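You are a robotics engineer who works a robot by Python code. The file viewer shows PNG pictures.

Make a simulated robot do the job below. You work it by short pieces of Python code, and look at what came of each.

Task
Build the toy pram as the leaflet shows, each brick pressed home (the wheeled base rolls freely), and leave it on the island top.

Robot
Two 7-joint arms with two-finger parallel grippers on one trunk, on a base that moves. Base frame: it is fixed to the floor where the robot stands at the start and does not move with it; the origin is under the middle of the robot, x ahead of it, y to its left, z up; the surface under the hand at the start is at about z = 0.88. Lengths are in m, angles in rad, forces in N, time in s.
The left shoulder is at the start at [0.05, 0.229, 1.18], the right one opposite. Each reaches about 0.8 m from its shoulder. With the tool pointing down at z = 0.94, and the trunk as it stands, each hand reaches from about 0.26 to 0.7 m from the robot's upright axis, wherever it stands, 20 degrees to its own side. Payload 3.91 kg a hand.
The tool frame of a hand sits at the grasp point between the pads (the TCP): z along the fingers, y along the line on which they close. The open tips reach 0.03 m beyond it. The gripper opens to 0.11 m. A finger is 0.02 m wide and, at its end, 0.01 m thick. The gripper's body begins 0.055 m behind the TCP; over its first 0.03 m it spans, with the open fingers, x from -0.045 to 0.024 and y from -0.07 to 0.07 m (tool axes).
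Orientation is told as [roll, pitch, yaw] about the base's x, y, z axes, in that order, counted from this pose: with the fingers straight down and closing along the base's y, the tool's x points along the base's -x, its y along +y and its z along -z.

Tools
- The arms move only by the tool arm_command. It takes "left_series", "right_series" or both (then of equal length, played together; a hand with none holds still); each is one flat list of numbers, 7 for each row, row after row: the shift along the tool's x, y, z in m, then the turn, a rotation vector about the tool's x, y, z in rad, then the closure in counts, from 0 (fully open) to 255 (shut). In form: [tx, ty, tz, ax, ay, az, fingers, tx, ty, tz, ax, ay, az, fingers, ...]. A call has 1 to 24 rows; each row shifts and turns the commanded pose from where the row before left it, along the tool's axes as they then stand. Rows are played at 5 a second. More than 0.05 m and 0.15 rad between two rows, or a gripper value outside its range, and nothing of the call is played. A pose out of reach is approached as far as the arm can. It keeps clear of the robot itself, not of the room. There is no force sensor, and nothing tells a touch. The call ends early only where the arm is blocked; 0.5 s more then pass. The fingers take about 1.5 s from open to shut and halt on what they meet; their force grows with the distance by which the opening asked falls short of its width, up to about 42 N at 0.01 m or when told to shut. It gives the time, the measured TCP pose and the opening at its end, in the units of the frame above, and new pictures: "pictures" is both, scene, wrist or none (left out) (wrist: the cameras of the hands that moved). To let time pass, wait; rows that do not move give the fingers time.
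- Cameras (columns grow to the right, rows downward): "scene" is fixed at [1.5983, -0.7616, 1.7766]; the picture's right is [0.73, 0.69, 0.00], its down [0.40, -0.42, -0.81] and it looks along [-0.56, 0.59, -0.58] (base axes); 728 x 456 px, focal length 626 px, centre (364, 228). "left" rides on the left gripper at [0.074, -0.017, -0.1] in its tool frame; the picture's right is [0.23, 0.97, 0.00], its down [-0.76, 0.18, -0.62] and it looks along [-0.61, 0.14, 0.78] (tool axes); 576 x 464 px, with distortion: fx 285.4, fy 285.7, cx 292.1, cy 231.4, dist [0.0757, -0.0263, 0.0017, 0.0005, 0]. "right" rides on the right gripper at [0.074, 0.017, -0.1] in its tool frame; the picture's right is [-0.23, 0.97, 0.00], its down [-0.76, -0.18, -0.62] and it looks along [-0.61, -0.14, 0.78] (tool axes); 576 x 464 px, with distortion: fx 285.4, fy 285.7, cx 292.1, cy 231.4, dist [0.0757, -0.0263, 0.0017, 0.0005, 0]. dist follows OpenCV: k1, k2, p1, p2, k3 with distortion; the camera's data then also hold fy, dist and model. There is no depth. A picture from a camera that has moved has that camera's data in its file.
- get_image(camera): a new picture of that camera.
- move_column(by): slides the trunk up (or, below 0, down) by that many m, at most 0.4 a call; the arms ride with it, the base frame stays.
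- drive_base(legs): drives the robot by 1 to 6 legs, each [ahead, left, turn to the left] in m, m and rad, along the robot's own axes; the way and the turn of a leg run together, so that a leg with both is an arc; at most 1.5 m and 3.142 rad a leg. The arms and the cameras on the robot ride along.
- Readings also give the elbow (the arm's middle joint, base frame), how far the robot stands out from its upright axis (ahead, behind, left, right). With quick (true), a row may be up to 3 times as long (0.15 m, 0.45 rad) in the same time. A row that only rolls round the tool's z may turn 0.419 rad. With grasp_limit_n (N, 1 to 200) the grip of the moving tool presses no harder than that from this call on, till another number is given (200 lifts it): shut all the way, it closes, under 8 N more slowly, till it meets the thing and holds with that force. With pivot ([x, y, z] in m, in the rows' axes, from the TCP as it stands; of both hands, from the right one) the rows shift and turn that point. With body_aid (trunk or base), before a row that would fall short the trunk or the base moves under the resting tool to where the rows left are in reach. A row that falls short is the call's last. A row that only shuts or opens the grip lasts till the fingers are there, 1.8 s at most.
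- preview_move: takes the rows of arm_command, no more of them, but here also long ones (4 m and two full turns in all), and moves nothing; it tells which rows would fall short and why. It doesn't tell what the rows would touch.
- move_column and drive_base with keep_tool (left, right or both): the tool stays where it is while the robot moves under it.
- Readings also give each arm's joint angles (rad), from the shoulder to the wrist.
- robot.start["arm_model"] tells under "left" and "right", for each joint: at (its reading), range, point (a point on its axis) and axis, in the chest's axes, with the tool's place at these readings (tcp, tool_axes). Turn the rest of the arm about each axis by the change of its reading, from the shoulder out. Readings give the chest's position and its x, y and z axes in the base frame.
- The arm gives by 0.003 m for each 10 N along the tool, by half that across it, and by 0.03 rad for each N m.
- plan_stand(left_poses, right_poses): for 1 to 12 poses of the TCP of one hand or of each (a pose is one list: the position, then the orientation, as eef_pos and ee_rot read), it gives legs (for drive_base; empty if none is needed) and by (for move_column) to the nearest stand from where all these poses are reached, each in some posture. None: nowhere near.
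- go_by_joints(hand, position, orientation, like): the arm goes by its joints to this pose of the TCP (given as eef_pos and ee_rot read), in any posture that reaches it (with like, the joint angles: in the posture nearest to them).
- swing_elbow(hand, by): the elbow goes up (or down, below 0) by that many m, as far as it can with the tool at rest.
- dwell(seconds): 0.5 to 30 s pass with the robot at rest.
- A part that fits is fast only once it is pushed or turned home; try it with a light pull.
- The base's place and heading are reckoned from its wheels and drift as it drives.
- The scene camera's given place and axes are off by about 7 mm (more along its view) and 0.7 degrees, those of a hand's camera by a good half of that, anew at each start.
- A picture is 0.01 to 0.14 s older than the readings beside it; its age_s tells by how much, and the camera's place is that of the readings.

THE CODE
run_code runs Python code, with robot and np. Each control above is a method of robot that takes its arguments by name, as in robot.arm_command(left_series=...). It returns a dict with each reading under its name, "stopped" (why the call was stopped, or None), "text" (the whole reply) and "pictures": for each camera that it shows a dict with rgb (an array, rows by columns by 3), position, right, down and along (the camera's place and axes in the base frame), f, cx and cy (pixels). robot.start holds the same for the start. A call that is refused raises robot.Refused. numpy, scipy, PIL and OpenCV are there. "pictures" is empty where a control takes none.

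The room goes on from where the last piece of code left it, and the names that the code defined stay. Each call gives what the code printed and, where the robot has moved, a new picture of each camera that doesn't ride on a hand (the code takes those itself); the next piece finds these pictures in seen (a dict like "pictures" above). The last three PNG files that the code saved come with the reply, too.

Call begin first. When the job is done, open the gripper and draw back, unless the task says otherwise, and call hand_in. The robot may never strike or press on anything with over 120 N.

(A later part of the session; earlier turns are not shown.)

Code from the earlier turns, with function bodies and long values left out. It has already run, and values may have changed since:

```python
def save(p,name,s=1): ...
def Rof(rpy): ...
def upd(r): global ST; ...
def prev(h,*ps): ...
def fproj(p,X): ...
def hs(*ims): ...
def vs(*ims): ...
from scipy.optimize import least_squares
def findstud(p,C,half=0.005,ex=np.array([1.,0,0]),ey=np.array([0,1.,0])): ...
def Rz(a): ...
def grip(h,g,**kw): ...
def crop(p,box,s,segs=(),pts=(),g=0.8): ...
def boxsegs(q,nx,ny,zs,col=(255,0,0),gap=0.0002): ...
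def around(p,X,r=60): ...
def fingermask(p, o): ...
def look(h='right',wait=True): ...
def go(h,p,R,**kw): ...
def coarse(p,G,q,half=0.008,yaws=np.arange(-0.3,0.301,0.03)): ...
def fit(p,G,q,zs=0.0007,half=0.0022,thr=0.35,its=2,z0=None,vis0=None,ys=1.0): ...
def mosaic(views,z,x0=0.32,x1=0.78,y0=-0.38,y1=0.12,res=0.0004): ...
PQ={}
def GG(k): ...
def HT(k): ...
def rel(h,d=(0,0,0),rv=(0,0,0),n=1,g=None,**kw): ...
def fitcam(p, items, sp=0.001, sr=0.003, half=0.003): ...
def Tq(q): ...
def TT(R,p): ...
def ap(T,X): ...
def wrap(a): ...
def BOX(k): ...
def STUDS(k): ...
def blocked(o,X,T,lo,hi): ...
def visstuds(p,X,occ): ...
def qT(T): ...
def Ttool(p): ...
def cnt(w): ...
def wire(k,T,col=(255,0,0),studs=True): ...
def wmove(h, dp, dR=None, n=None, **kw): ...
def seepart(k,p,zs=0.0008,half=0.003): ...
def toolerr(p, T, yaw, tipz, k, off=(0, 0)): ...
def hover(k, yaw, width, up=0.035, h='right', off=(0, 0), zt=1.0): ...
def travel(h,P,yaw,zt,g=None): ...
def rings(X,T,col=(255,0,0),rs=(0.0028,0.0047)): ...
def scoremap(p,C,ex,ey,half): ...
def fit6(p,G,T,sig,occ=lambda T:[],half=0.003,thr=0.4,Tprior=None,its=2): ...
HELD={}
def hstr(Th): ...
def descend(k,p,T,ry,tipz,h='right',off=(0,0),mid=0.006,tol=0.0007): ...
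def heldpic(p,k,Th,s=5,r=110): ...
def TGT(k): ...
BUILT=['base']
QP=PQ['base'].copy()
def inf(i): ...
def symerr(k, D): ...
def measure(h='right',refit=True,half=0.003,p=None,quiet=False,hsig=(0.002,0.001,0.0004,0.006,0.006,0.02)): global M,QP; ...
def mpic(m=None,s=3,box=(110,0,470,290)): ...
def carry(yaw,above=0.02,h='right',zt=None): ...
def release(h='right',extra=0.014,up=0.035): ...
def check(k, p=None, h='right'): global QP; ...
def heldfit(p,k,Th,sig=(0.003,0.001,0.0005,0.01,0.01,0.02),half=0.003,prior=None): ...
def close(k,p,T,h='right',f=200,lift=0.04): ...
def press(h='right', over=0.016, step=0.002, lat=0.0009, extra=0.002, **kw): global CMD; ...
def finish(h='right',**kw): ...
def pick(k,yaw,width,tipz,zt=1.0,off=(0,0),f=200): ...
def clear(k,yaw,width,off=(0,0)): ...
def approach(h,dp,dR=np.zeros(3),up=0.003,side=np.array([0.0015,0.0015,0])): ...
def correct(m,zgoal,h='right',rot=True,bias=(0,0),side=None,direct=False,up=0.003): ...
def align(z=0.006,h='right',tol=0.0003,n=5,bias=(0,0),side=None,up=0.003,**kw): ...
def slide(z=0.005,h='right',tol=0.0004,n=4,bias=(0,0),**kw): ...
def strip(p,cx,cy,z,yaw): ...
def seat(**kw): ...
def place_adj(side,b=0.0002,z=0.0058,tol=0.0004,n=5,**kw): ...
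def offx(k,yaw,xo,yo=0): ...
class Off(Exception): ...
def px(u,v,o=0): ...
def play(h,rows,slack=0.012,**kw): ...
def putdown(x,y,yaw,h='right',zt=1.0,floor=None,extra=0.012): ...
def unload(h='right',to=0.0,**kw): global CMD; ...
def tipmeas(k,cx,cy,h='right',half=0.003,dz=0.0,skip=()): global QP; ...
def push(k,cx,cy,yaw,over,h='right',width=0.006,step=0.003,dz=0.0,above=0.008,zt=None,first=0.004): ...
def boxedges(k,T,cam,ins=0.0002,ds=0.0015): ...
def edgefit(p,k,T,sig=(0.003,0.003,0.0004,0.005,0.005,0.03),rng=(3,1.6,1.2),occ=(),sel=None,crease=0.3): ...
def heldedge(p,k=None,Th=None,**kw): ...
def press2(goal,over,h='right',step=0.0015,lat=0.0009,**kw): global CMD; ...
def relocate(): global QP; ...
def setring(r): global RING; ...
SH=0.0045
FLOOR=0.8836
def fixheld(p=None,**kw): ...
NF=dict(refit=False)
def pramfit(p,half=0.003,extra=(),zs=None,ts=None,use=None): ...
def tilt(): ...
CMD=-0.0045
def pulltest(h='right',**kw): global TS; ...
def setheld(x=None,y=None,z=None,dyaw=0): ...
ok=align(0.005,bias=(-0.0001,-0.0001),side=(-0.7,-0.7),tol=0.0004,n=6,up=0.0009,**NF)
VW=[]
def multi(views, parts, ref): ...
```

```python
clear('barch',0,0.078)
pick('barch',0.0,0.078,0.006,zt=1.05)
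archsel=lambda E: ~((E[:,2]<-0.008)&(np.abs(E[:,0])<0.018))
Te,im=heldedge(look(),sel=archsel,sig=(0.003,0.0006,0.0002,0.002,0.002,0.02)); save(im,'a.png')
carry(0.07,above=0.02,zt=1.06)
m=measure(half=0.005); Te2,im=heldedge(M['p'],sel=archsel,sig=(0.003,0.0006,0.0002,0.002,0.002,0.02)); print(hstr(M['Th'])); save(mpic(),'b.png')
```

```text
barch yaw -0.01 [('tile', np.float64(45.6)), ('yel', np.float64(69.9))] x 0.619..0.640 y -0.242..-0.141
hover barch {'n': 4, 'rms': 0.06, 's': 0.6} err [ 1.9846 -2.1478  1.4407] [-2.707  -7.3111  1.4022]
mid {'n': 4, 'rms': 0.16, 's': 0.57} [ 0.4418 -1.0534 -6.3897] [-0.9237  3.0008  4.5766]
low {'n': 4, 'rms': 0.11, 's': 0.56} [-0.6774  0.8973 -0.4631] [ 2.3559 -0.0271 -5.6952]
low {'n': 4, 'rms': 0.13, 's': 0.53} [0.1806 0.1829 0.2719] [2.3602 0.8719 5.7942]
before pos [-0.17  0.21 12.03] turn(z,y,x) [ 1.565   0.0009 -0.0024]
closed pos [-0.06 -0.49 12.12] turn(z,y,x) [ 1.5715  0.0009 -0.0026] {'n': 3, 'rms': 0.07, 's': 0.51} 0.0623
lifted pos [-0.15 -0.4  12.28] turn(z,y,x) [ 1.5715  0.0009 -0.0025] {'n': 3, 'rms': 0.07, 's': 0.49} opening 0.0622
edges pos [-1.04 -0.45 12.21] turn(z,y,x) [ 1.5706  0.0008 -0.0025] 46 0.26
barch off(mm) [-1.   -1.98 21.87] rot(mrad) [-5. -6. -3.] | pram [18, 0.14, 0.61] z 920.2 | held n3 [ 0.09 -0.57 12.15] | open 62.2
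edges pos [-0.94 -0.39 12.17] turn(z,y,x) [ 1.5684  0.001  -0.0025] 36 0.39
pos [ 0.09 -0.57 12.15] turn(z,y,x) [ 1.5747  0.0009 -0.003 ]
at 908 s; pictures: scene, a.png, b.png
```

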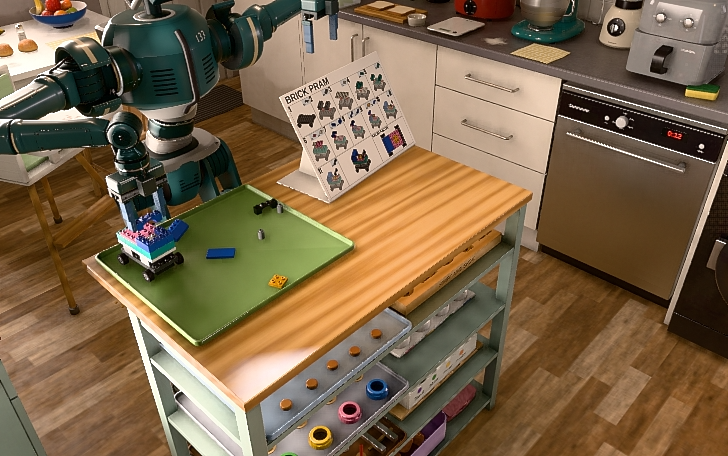

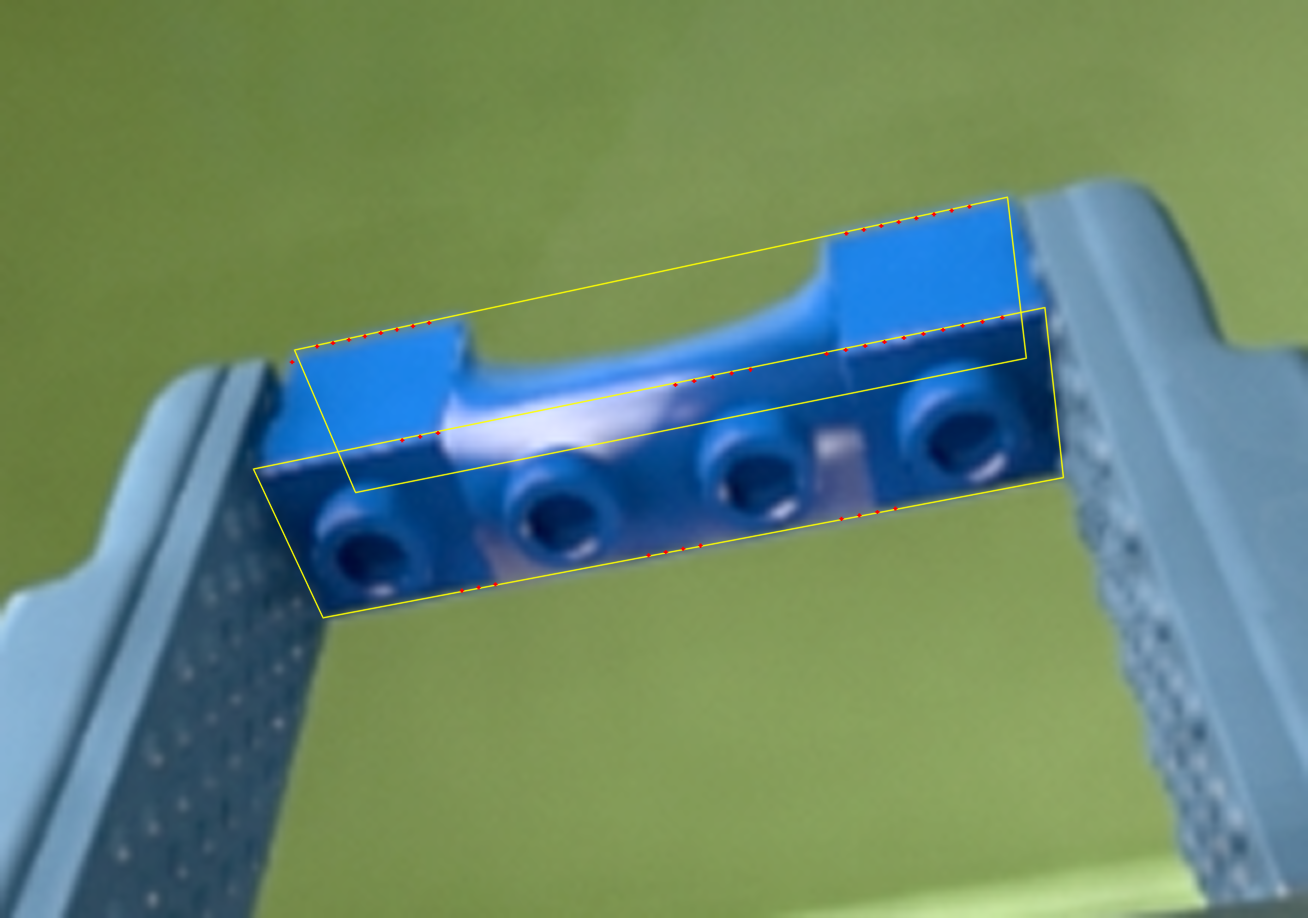

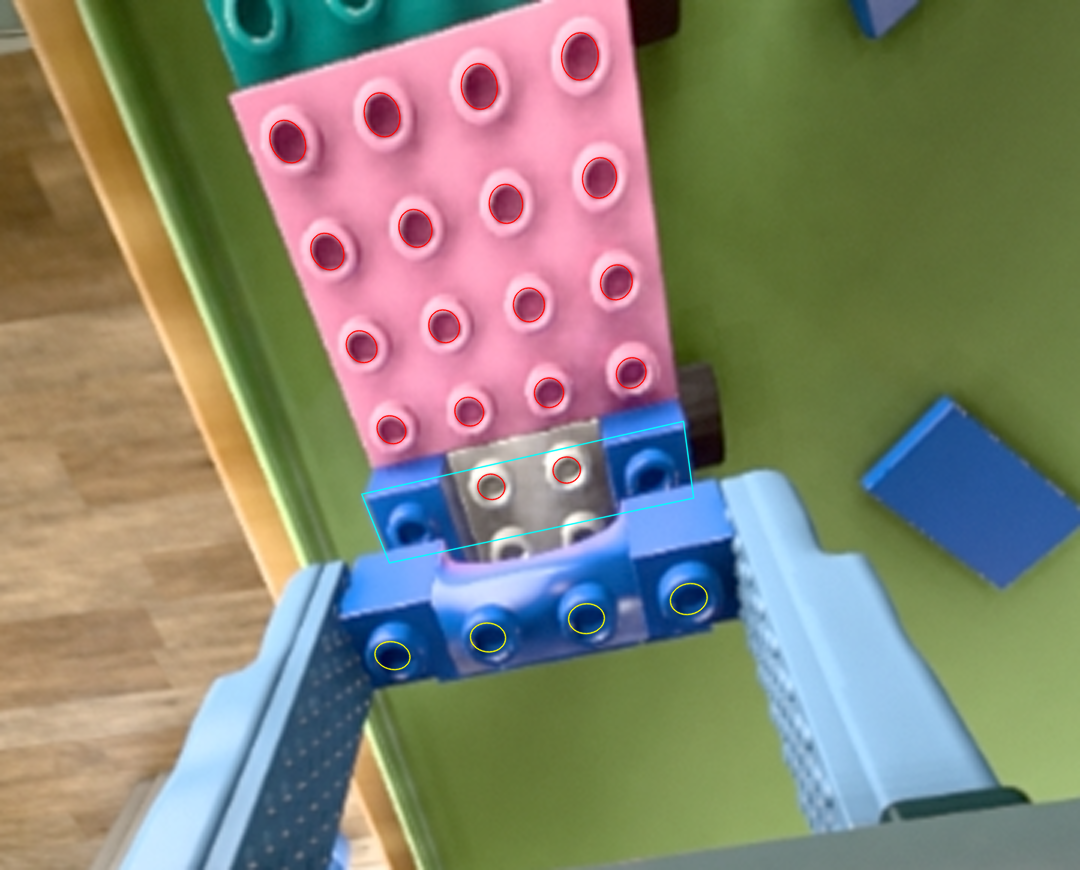

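```python
def seat(re=0.004,relx=0.014,**kw):
    global CMD
    ok=press(**kw)
    for a in('over','step','extra','lat'): kw.pop(a,0)
    unload(to=0.0 if ok else 0.006,**kw)
    if ok and pulltest(**kw):
        wmove('right',[0,0,-re],step=0.002); CMD=-re; print('again',end=' '); measure(**kw); unload(**kw)
        finish(extra=relx); return True
    save(mpic(),'b.png'); return False
setheld(-0.15,-0.5,12.15)
ok=align(0.0058,tol=0.00035,n=7,**NF); print(ok)
if np.hypot(*M['d'][:2])<0.0005: seat(over=0.008,step=0.0012,**NF)
```

```text
barch off(mm) [-1.27 -1.98 21.91] rot(mrad) [-5. -6.  0.] | pram [18, 0.13, 0.6] z 920.3 | held nNone [-0.15 -0.5  12.15] | open 62.2
barch off(mm) [-1.1   0.36  5.84] rot(mrad) [-5. -6.  2.] | pram [20, 0.18, 0.6] z 919.5 | held nNone [-0.15 -0.5  12.15] | open 62.2
barch off(mm) [ 0.14 -0.06  5.34] rot(mrad) [-5. -5.  1.] | pram [20, 0.17, 0.62] z 919.9 | held nNone [-0.15 -0.5  12.15] | open 62.2
True
cmd 2.5 barch off(mm) [-0.13 -0.01  3.22] rot(mrad) [-5. -5. -5.] | pram [20, 0.17, 0.62] z 920.2 | held nNone [-0.15 -0.5  12.15] | open 62.2
cmd 1.3 barch off(mm) [-0.12 -0.01  3.01] rot(mrad) [-4. -5. -5.] | pram [20, 0.18, 0.6] z 920.2 | held nNone [-0.15 -0.5  12.15] | open 62.2
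cmd 0.1 barch off(mm) [-0.13 -0.08  2.67] rot(mrad) [-3. -4. -5.] | pram [20, 0.18, 0.61] z 920.9 | held nNone [-0.15 -0.5  12.15] | open 62.2
cmd -1.1 barch off(mm) [-0.13 -0.1   1.38] rot(mrad) [-1. -4. -5.] | pram [20, 0.18, 0.61] z 920.2 | held nNone [-0.15 -0.5  12.15] | open 62.2
cmd -2.3 barch off(mm) [-0.13 -0.08  0.1 ] rot(mrad) [-2. -4. -4.] | pram [20, 0.21, 0.61] z 920.0 | held nNone [-0.15 -0.5  12.15] | open 62.2
cmd -4.3 barch off(mm) [-0.12 -0.09 -0.24] rot(mrad) [-3. -0. -5.] | pram [20, 0.19, 0.6] z 920.1 | held nNone [-0.15 -0.5  12.15] | open 62.2
unloaded barch off(mm) [-0.11 -0.07 -0.12] rot(mrad) [-2. -8. -4.] | pram [20, 0.22, 0.61] z 920.5 | held nNone [-0.15 -0.5  12.15] | open 62.2
pull barch off(mm) [-0.12 -0.01  0.14] rot(mrad) [-10. -34.  -3.] | pram [20, 0.16, 0.61] z 921.8 | held nNone [-0.15 -0.5  12.15] | open 62.2
tilt [ 8. 31. -0.]
back barch off(mm) [-0.12 -0.04  0.01] rot(mrad) [-3. -8. -3.] | pram [20, 0.21, 0.6] z 920.1 | held nNone [-0.15 -0.5  12.15] | open 62.2
FAST
again barch off(mm) [-0.14 -0.02 -0.19] rot(mrad) [-5. -1. -3.] | pram [20, 0.21, 0.61] z 920.0 | held nNone [-0.15 -0.5  12.15] | open 62.2
unloaded barch off(mm) [-0.12 -0.03 -0.12] rot(mrad) [-3. -8. -3.] | pram [20, 0.21, 0.61] z 920.9 | held nNone [-0.15 -0.5  12.15] | open 62.2
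check barch [0.24 0.02 0.7 ] [-0. -0.  0.] {'n': 4, 'rms': 0.11, 's': 0.62} pram {'n': 20, 'rms': 0.16, 's': 0.63} [ 0.4533 -0.2693  0.9196 -3.0674]
at 928 s; pictures: scene, b.png
```

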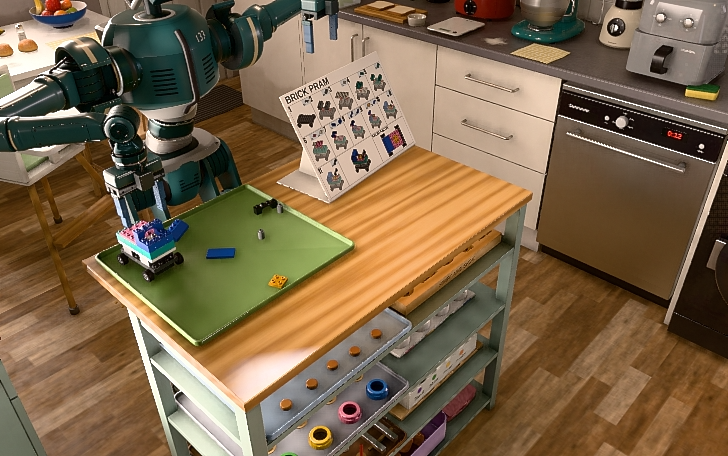

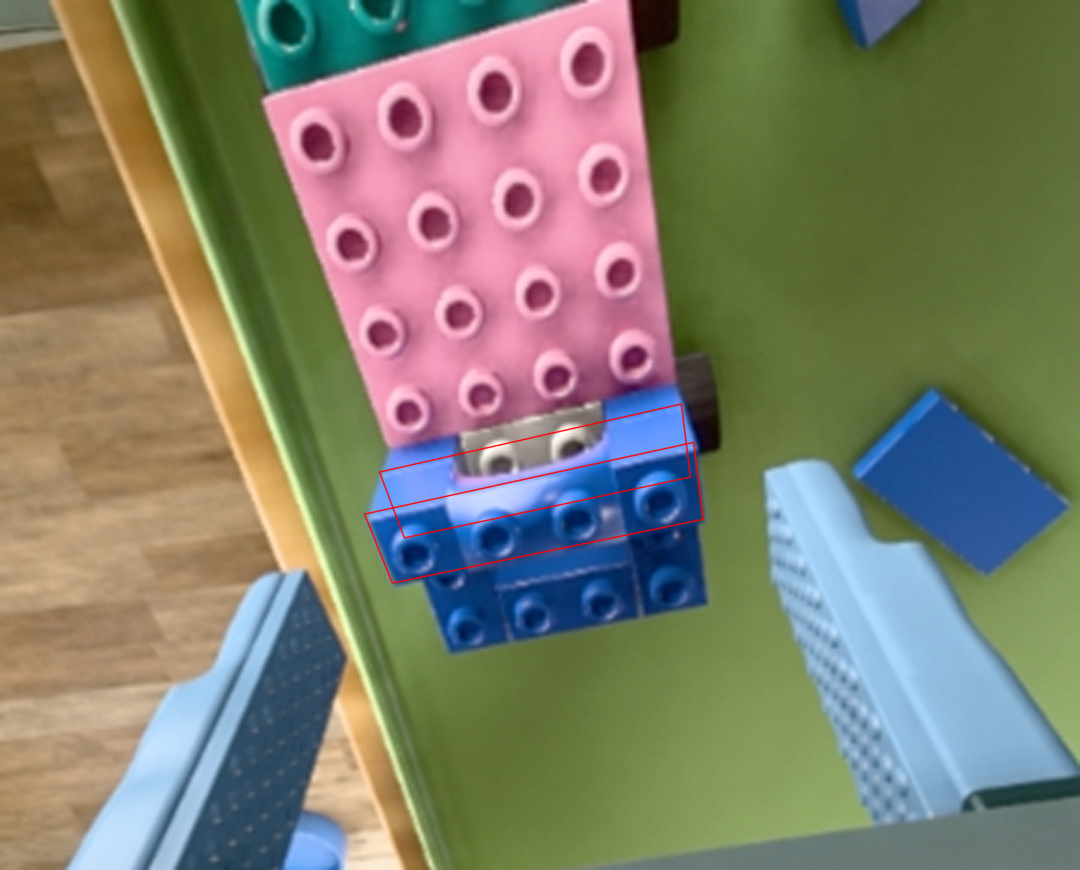

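```python
travel('right',[0.49,-0.26,1.07],0.07,1.07)
r=upd(robot.drive_base(legs=[[-0.04,0,0]])); print(r['stopped'])
travel('right',[0.47,-0.26,1.07],0.07,1.07); relocate()
o=(0,-0.0065); clear('slope',0.54,0.078,o)
t=prev('right',([0.392,-0.164,1.07],[0,0,0.54]),([0.392,-0.164,0.92],[0,0,0.54]))
if 'every' in t:
    pick('slope',0.54,0.078,0.006,zt=1.07,off=o)
    slopesel=lambda E: E[:,1]>-0.006
    Te,im=heldedge(look(),sel=slopesel,sig=(0.003,0.0006,0.0002,0.002,0.002,0.02)); save(im,'a.png')
```

```text
None
pram {'n': 25, 'rms': 0.16, 's': 0.61} [ 0.4526 -0.2694  0.9209 -3.0665] [-0.6796 -0.0855  0.7705  0.9254]
slope yaw 0.54 [('base', np.float64(11.3)), ('tile', np.float64(98.1))] x 0.356..0.425 y -0.213..-0.116
every row is in reach
hover slope {'n': 4, 'rms': 0.09, 's': 0.67} err [1.1737 2.4467 0.2324] [2.7223 3.9623 6.6375]
mid {'n': 4, 'rms': 0.04, 's': 0.67} [ 0.7206  0.6611 -5.9266] [ 3.0731 -4.8393 -1.2232]
low {'n': 4, 'rms': 0.09, 's': 0.67} [-0.265  -0.1652 -0.182 ] [-1.8286 -1.3578  5.4337]
before pos [ 6.81 -0.07 12.48] turn(z,y,x) [ 1.5654 -0.0002  0.0023]
closed pos [ 6.94 -0.2  12.5 ] turn(z,y,x) [ 1.5663 -0.0002  0.0023] {'n': 3, 'rms': 0.05, 's': 0.67} 0.0625
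lifted pos [ 6.89 -0.22 12.57] turn(z,y,x) [ 1.5676 -0.0002  0.0023] {'n': 3, 'rms': 0.04, 's': 0.69} opening 0.0625
edges pos [ 5.92  0.01 12.43] turn(z,y,x) [ 1.573  -0.0003  0.0025] 80 0.27
at 941 s; pictures: scene, a.png
```

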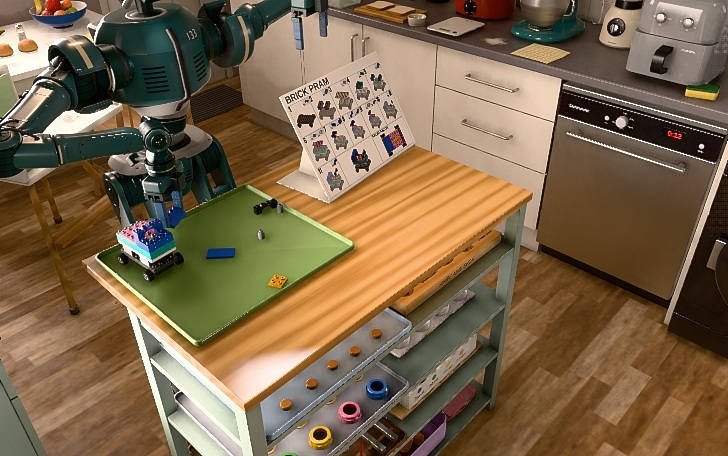

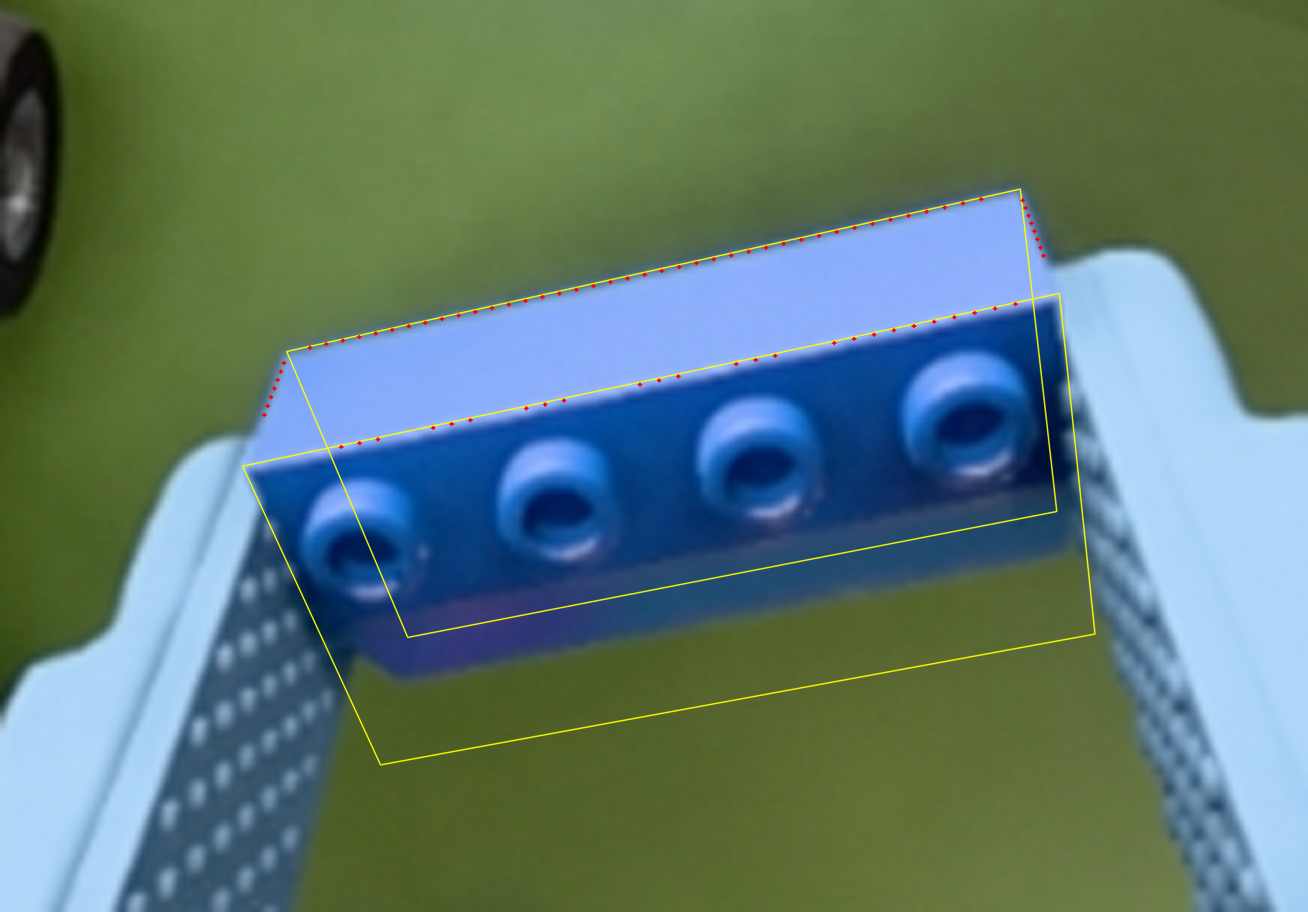

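```python
setheld(6.85,-0.4,12.5,dyaw=0.002)
carry(0.07,above=0.03,zt=1.07)
print(align(0.026,bias=(-0.0018,0),side=(-1,-1),tol=0.0007,n=3,**NF))
Th_,i=heldfit(M['p'],*HELD['right']); print(hstr(Th_),inf(i))
if M['d'][0]<-0.0009 and M['i']['n']>6:
    ok=place_adj((-1,-0.9),b=0.0001,n=6,**NF); print(ok)
save(mpic(),'b.png')
```

```text
slope off(mm) [ 1.4   0.63 30.59] rot(mrad) [2. 3. 5.] | pram [15, 0.17, 0.65] z 919.9 | held nNone [ 6.85 -0.4  12.5 ] | open 62.5
slope off(mm) [-1.66 -0.31 26.21] rot(mrad) [ 4.  2. -6.] | pram [14, 0.17, 0.65] z 920.3 | held nNone [ 6.85 -0.4  12.5 ] | open 62.5
True
pos [ 6.66 -0.36 12.66] turn(z,y,x) [ 1.5687 -0.0002  0.0023] {'n': 3, 'rms': 0.09, 's': 0.65}
slope off(mm) [-2.04 -0.54  9.42] rot(mrad) [ 4.  3. -5.] | pram [14, 0.2, 0.66] z 921.3 | held nNone [ 6.85 -0.4  12.5 ] | open 62.5
slope off(mm) [-2.06 -0.51  9.52] rot(mrad) [ 4.  3. -6.] | pram [14, 0.21, 0.66] z 921.3 | held nNone [ 6.85 -0.4  12.5 ] | open 62.5
slope off(mm) [ 0.08 -0.07  5.54] rot(mrad) [ 4.  2. -6.] | pram [14, 0.18, 0.66] z 919.7 | held nNone [ 6.85 -0.4  12.5 ] | open 62.5
True
at 951 s; pictures: scene, b.png
```

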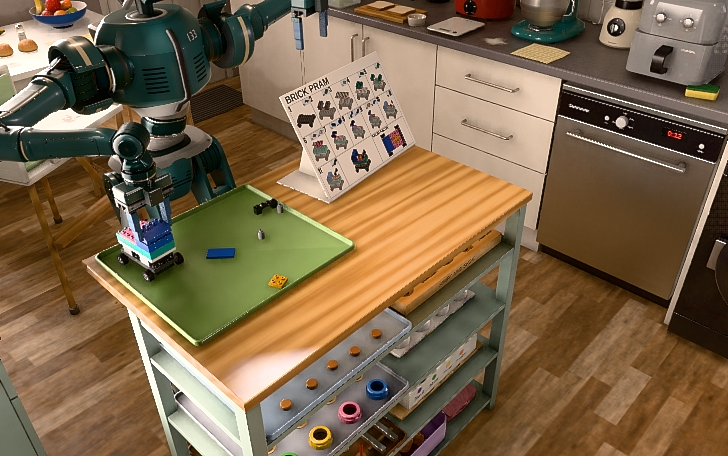

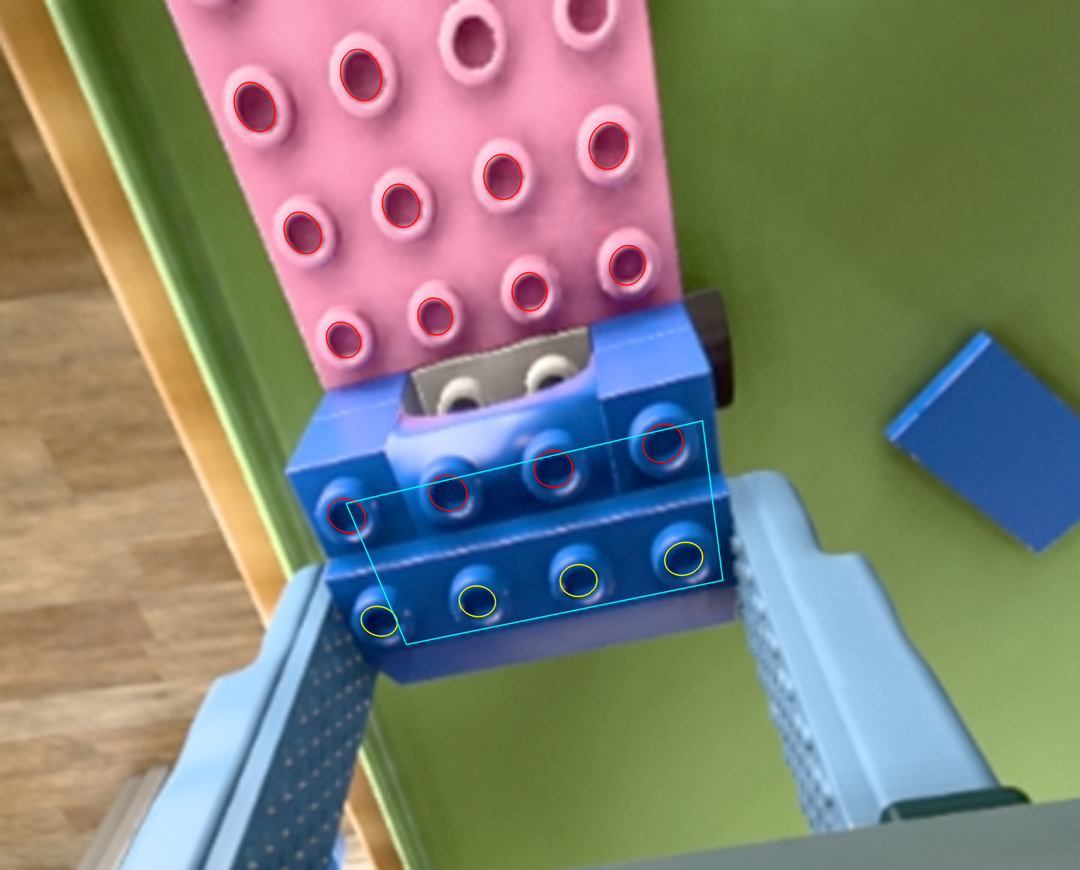

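```python
TS=0.008
ok=press2(0.0006,0.014,step=0.0015,**NF); print(ok,tilt()); TS=0.003
save(mpic(),'b.png')
```

```text
cmd 2.8 slope off(mm) [0.44 0.09 3.66] rot(mrad) [ 6.  4. -1.] | pram [15, 0.2, 0.66] z 920.6 | held nNone [ 6.85 -0.4  12.5 ] | open 62.5
cmd 1.3 slope off(mm) [0.41 0.13 3.37] rot(mrad) [ 8.  8. -2.] | pram [14, 0.2, 0.67] z 921.2 | held nNone [ 6.85 -0.4  12.5 ] | open 62.5
cmd -0.2 slope off(mm) [0.42 0.13 3.22] rot(mrad) [ 8.  9. -3.] | pram [14, 0.2, 0.66] z 921.1 | held nNone [ 6.85 -0.4  12.5 ] | open 62.5
cmd -1.7 slope off(mm) [0.39 0.14 3.  ] rot(mrad) [ 7. 10. -3.] | pram [14, 0.19, 0.66] z 920.3 | held nNone [ 6.85 -0.4  12.5 ] | open 62.5
cmd -3.2 slope off(mm) [0.43 0.12 2.88] rot(mrad) [ 9. 12. -3.] | pram [14, 0.18, 0.65] z 920.2 | held nNone [ 6.85 -0.4  12.5 ] | open 62.5
cmd -4.7 slope off(mm) [0.34 0.19 0.45] rot(mrad) [ 8. 11. -3.] | pram [14, 0.22, 0.66] z 920.0 | held nNone [ 6.85 -0.4  12.5 ] | open 62.5
True [-7. -1. -0.]
at 957 s; pictures: scene, b.png
```

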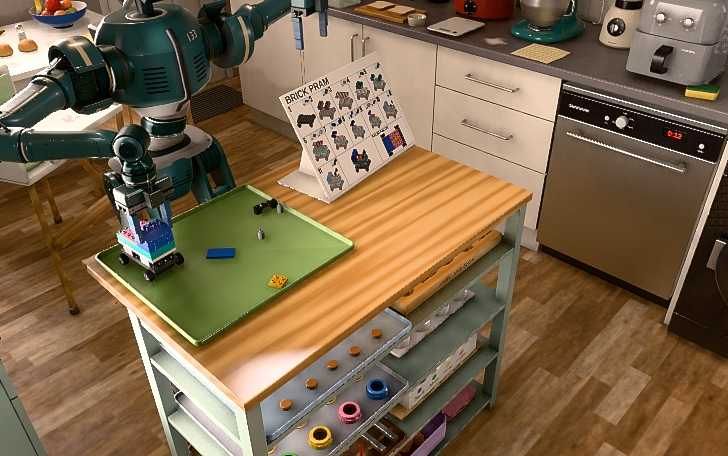

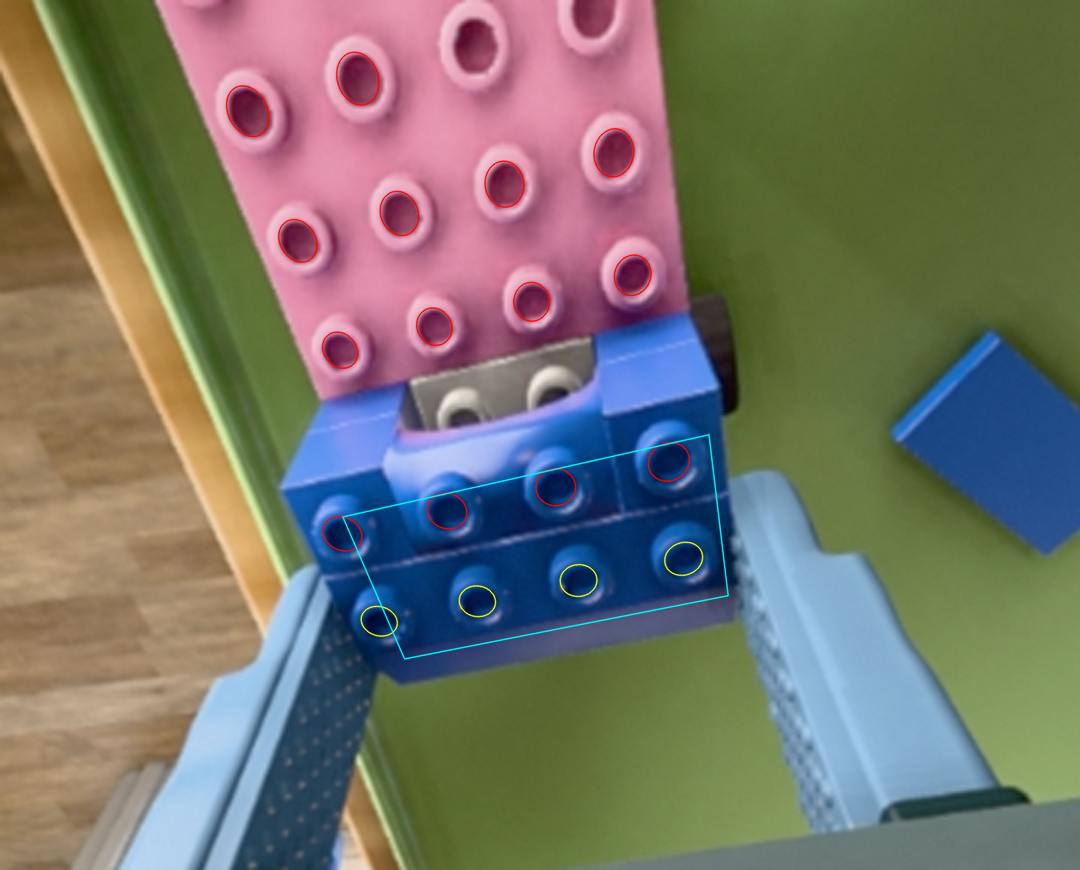

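```python
for s in (0.0018,0.0018,0.0015):
    wmove('right',[0,0,-s]); CMD-=s; m=measure(**NF)
    if np.abs(m['rv']).max()>0.04: break
unload(**NF)
if pulltest(**NF):
    wmove('right',[0,0,-0.007],step=0.002); CMD=-0.007; measure(**NF); unload(**NF); finish()
    travel('right',[0.49,-0.26,1.07],0.07,1.07)
    r=upd(robot.drive_base(legs=[[0.04,0,0]])); print(r['stopped'])
    travel('right',[0.47,-0.26,1.07],0.07,1.07); relocate()
    clear('yel',0.39,0.044); clear('yel',-1.18,0.044)
    t=prev('right',([0.722,-0.116,1.06],[0,0,0.39]),([0.722,-0.116,0.915],[0,0,0.39]))
```

```text
slope off(mm) [0.43 0.06 0.17] rot(mrad) [ 3. 10.  0.] | pram [15, 0.21, 0.64] z 920.4 | held nNone [ 6.85 -0.4  12.5 ] | open 62.5
slope off(mm) [0.41 0.05 0.17] rot(mrad) [ 3. 10.  0.] | pram [15, 0.21, 0.66] z 921.0 | held nNone [ 6.85 -0.4  12.5 ] | open 62.5
slope off(mm) [0.42 0.06 0.19] rot(mrad) [ 3. 10.  0.] | pram [15, 0.22, 0.65] z 921.0 | held nNone [ 6.85 -0.4  12.5 ] | open 62.5
unloaded slope off(mm) [0.43 0.07 0.19] rot(mrad) [4. 5. 1.] | pram [15, 0.21, 0.65] z 920.6 | held nNone [ 6.85 -0.4  12.5 ] | open 62.5
pull slope off(mm) [0.43 0.11 0.39] rot(mrad) [ 7.  0. -1.] | pram [15, 0.24, 0.66] z 920.7 | held nNone [ 6.85 -0.4  12.5 ] | open 62.5
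tilt [-5.  4.  0.]
back slope off(mm) [0.42 0.08 0.19] rot(mrad) [4. 0. 1.] | pram [15, 0.24, 0.64] z 919.1 | held nNone [ 6.85 -0.4  12.5 ] | open 62.5
FAST
slope off(mm) [0.4  0.08 0.08] rot(mrad) [4. 8. 1.] | pram [15, 0.22, 0.66] z 919.3 | held nNone [ 6.85 -0.4  12.5 ] | open 62.5
unloaded slope off(mm) [0.4  0.09 0.06] rot(mrad) [3. 5. 1.] | pram [15, 0.23, 0.66] z 919.8 | held nNone [ 6.85 -0.4  12.5 ] | open 62.5
check slope [0.45 0.02 0.35] [ 2. -0. -3.] {'n': 4, 'rms': 0.05, 's': 0.69} pram {'n': 14, 'rms': 0.18, 's': 0.67} [ 0.4533 -0.269   0.9204 -3.0628]
None
pram {'n': 26, 'rms': 0.15, 's': 0.65} [ 0.4536 -0.269   0.92   -3.0645] [ 0.2621 -0.0686 -0.0745 -1.7069]
yel yaw 0.39 [('tile', np.float64(129.6)), ('rnd1', np.float64(139.9))] x 0.700..0.744 y -0.152..-0.082
yel yaw -1.18 [('tile', np.float64(111.4)), ('rnd1', np.float64(142.9))] x 0.687..0.757 y -0.139..-0.095
every row is in reach
at 974 s; pictures: scene, b.png
```

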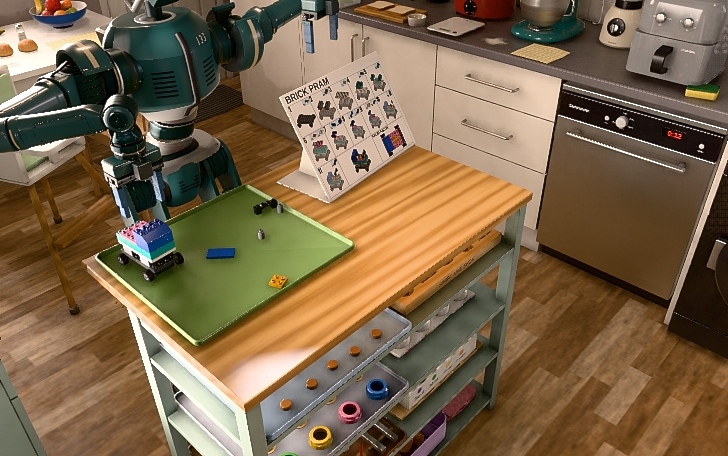

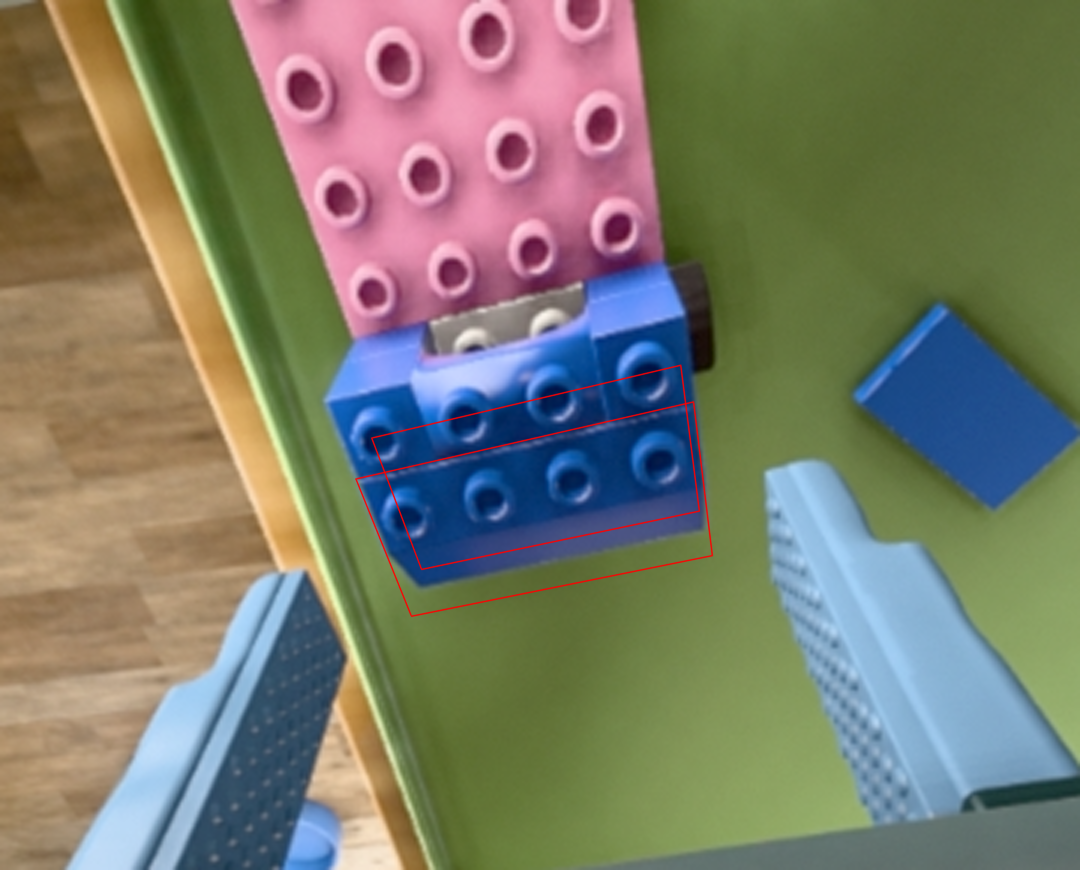

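```python
setring(0.005)
pick('yel',0.39,0.044,0.0032,zt=1.07)
carry(0.07,above=0.018,zt=1.07)
ok=align(0.0058,tol=0.00035,n=7); print(ok,hstr(M['Th'])); Te,im=heldedge(M['p'],sig=(0.003,0.0006,0.0002,0.002,0.002,0.02)); save(mpic(),'b.png')
```

```text
hover yel {'n': 4, 'rms': 0.04, 's': 0.64} err [ 0.1443  1.3119 -2.9254] [ 4.3213  3.8014 -5.8639]
mid {'n': 4, 'rms': 0.21, 's': 0.65} [-0.2392  0.5353 -4.6682] [-2.4825 -1.8247  4.0626]
low {'n': 4, 'rms': 0.12, 's': 0.65} [-0.0927  0.3779 -0.5776] [ 3.3589  4.5703 -2.5276]
before pos [ 0.01  0.5  22.88] turn(z,y,x) [-3.1391  0.003  -0.0048]
closed pos [-0.09 -0.19 22.67] turn(z,y,x) [-3.1407  0.0009 -0.005 ] {'n': 4, 'rms': 0.16, 's': 0.6} 0.0308
lifted pos [-0.27 -0.24 22.91] turn(z,y,x) [-3.1376  0.0029 -0.005 ] {'n': 2, 'rms': 0.03, 's': 0.71} opening 0.0308
yel off(mm) [ 1.26  0.75 17.96] rot(mrad) [-3. -9. -5.] | pram [11, 0.22, 0.66] z 920.0 | held n4 [-0.04 -0.49 22.89] | open 30.8
yel off(mm) [-0.3  -0.42  5.03] rot(mrad) [-2.  3.  7.] | pram [10, 0.28, 0.68] z 920.4 | held n4 [-0.01 -0.47 22.81] | open 30.8
yel off(mm) [ 0.7  -0.94  6.07] rot(mrad) [-1.  2. -1.] | pram [10, 0.32, 0.67] z 920.9 | held n4 [-0.02 -0.49 22.85] | open 30.8
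yel off(mm) [0.07 0.83 5.52] rot(mrad) [-1.  3. -3.] | pram [10, 0.33, 0.66] z 921.8 | held n4 [-0.01 -0.49 22.84] | open 30.8
yel off(mm) [-0.26 -0.11  6.3 ] rot(mrad) [-1.  4. -1.] | pram [10, 0.31, 0.66] z 920.9 | held n4 [-0.01 -0.49 22.79] | open 30.8
True pos [-0.01 -0.49 22.79] turn(z,y,x) [-3.1343  0.0006 -0.0051]
edges pos [-0.83 -0.31 22.87] turn(z,y,x) [-3.1347  0.0029 -0.005 ] 51 0.29
at 998 s; pictures: scene, a.png, b.png
```

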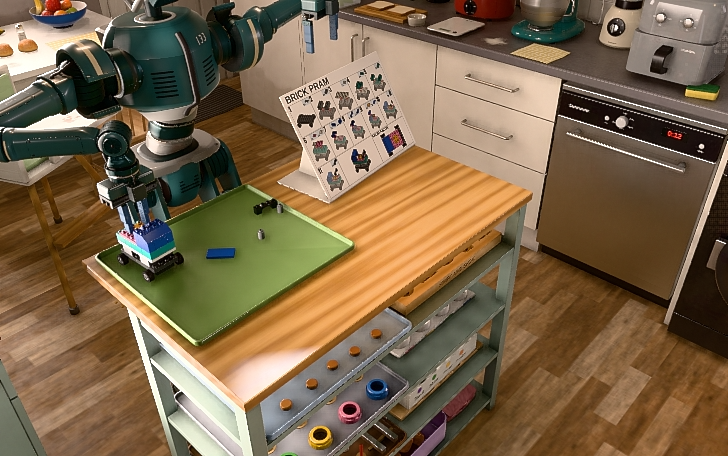

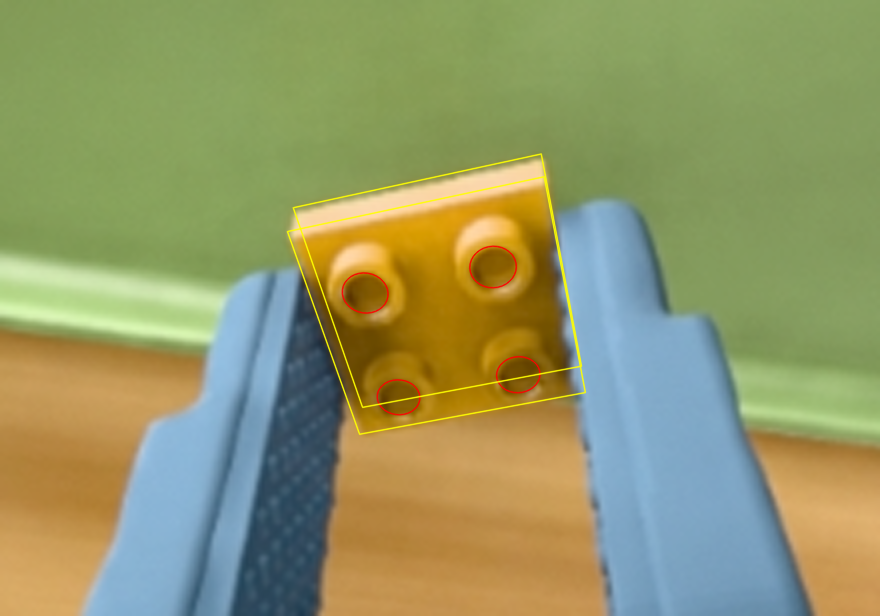

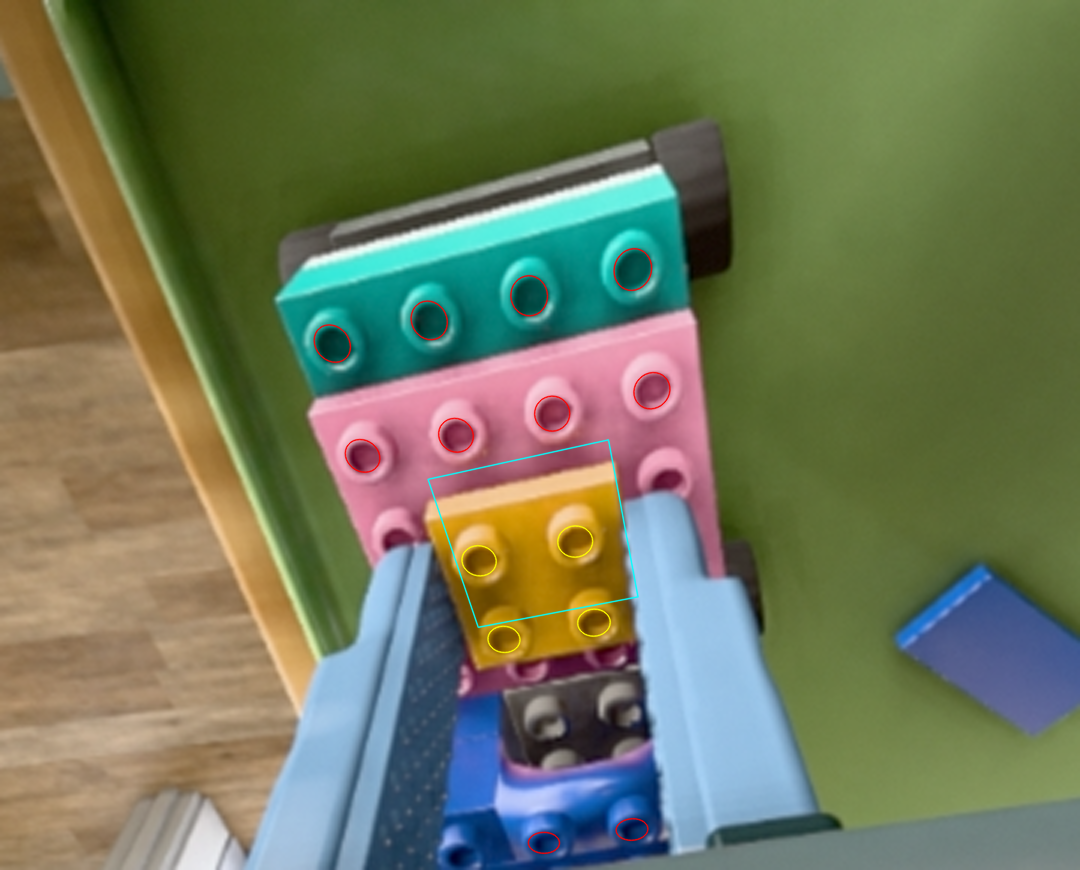

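```python
ok=press2(0.0015,0.009); print(ok)
if ok:
    unload(to=M['d'][2]+0.0003); release(extra=0.008,up=0.02); BUILT.append('yel')
    p=push('yel',0.016,0,0.07,0.010,step=0.0025)
    grip('right',cnt(0.09)); p,Tp=check('yel'); save(crop(p,(110,0,470,290),3,wire('yel',Tp@TGT('yel'))),'b.png')
else: save(mpic(),'b.png')
```

```text
cmd 2.8 yel off(mm) [0.17 0.16 3.99] rot(mrad) [-2.  4. -8.] | pram [8, 0.13, 0.69] z 920.1 | held n4 [-0.01 -0.52 22.96] | open 30.8
cmd 1.3 yel off(mm) [0.17 0.19 3.4 ] rot(mrad) [-2.  5. -8.] | pram [8, 0.12, 0.69] z 920.1 | held n4 [ 0.   -0.52 22.97] | open 30.8
cmd -0.2 yel off(mm) [0.17 0.17 3.22] rot(mrad) [-3.  7. -8.] | pram [8, 0.12, 0.69] z 920.1 | held n4 [ 0.01 -0.51 22.95] | open 30.8
cmd -1.7 yel off(mm) [0.15 0.18 2.9 ] rot(mrad) [-2.  8. -7.] | pram [8, 0.12, 0.69] z 920.3 | held n4 [ 0.01 -0.52 22.96] | open 30.8
cmd -3.2 yel off(mm) [0.15 0.13 0.74] rot(mrad) [-3.  8. -7.] | pram [8, 0.15, 0.7] z 920.9 | held n4 [-0.02 -0.53 22.99] | open 30.8
True
unloaded yel off(mm) [0.12 0.16 0.54] rot(mrad) [-5.  3. -7.] | pram [8, 0.13, 0.69] z 920.2 | held n4 [-0.01 -0.52 22.98] | open 30.8
tip [-0.   -0.26  8.84] | part [0. 0. 0.] [-0.  0. -0.] 0 | pram [11, 0.14, 0.68] [ 0.4539 -0.2691  0.9203 -3.0649]
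tip [-0.55  0.56  5.24] | part [ 0.  0. -0.] [-0. -0. -0.] 0 | pram [11, 0.12, 0.68] [ 0.4539 -0.2695  0.9212 -3.0651]
tip [-0.54  0.59  5.25] | part [-0.  0.  0.] [-0.  0.  0.] 0 | pram [11, 0.12, 0.67] [ 0.454  -0.2695  0.9213 -3.0649]
cmd 0.0 tip [-0.58  0.7   0.42] | part [ 0. -0.  0.] [ 0. -0. -0.] 0 | pram [10, 0.16, 0.67] [ 0.4539 -0.2697  0.9206 -3.0631]
cmd -2.5 tip [-0.59  0.68  0.36] | part [ 0.  0. -0.] [-0. -0.  0.] 0 | pram [10, 0.16, 0.68] [ 0.4535 -0.2702  0.9199 -3.0642]
cmd -5.0 tip [-0.59  0.65 -0.01] | part [ 0.  0. -0.] [ 0.  0. -0.] 0 | pram [10, 0.16, 0.68] [ 0.4536 -0.2701  0.9199 -3.0632]
cmd -7.5 tip [-0.59  0.66 -0.09] | part [ 0. -0. -0.] [ 0.  0. -0.] 0 | pram [10, 0.16, 0.66] [ 0.4539 -0.2687  0.9197 -3.0635]
cmd -10.0 tip [-0.59  0.66 -0.07] | part [ 0. -0. -0.] [0. 0. 0.] 0 | pram [10, 0.16, 0.68] [ 0.4538 -0.2688  0.9196 -3.064 ]
cmd -12.5 tip [-0.59  0.64 -0.13] | part [ 0.  0. -0.] [-0. -0. -0.] 0 | pram [10, 0.17, 0.67] [ 0.454  -0.2687  0.9196 -3.0647]
check yel [ 0.2  -0.05  0.28] [ 1.  9. -4.] {'n': 4, 'rms': 0.07, 's': 0.6} pram {'n': 24, 'rms': 0.21, 's': 0.63} [ 0.4522 -0.2691  0.9202 -3.0655]
at 1022 s; pictures: scene, b.png
```

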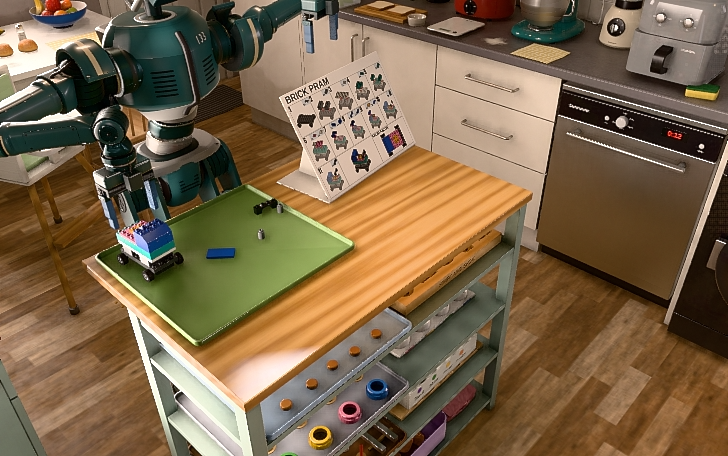

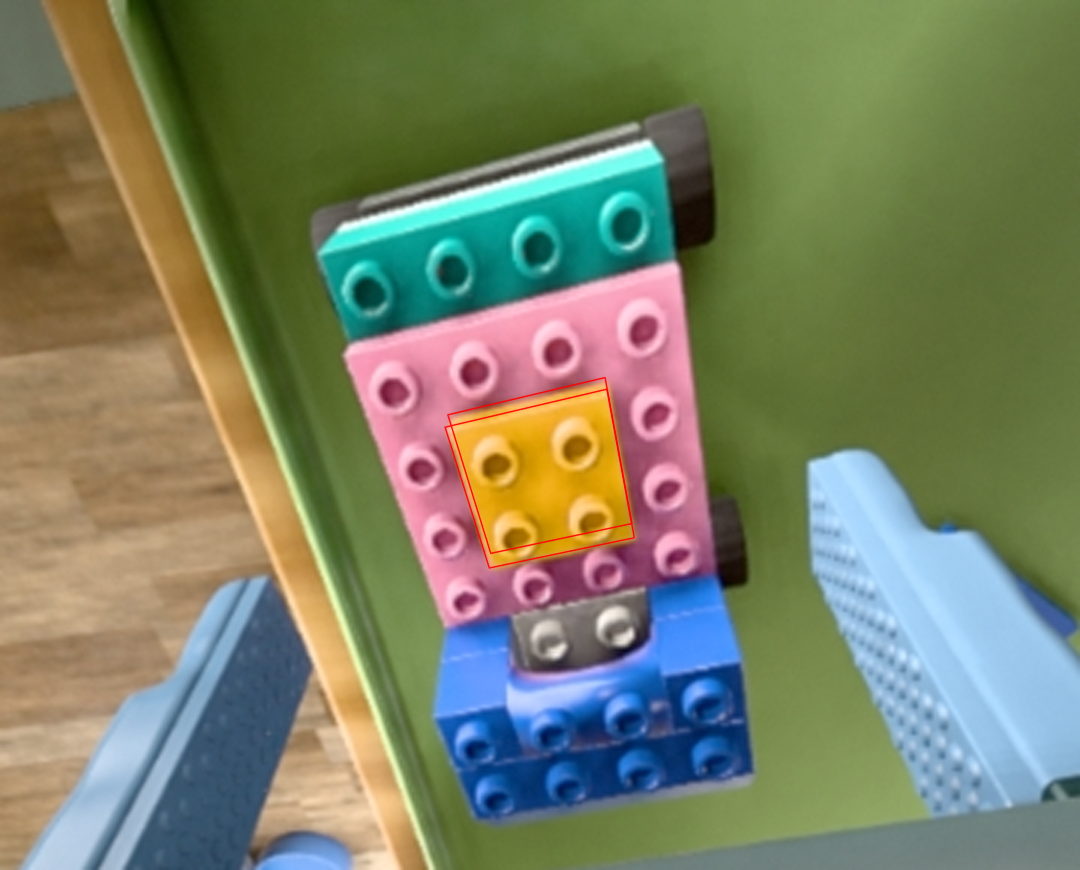

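```python
_sp=seepart
def seepart(k,p,zs=0.0008,half=0.003):
    if k!='tile': return _sp(k,p,zs,half)
    q=PQ[k].copy(); q[2]=FLOOR+HT(k)+SH
    T,i=edgefit(p,k,Tq(q),sig=(1,1,zs,0.003,0.003,1),rng=(8,4,2,1.3) if half>0.004 else (4,2,1.3))
    return T,dict(n=i['n'],rms=i['rms'])
p,T,ry=hover('tile',-0.74,0.08,zt=1.07)
save(crop(p,around(p,T[:3,3]-[0,0,0.008],90),6,wire('tile',T)),'a.png'); print(qT(T))
```

```text
hover tile {'n': 161, 'rms': 0.45} err [ 0.9374  0.8137 -1.7228] [ -1.0236  -0.0469 -21.1374]
[ 0.5435 -0.1381  0.8952  0.8068]
at 1026 s; pictures: scene, a.png
```

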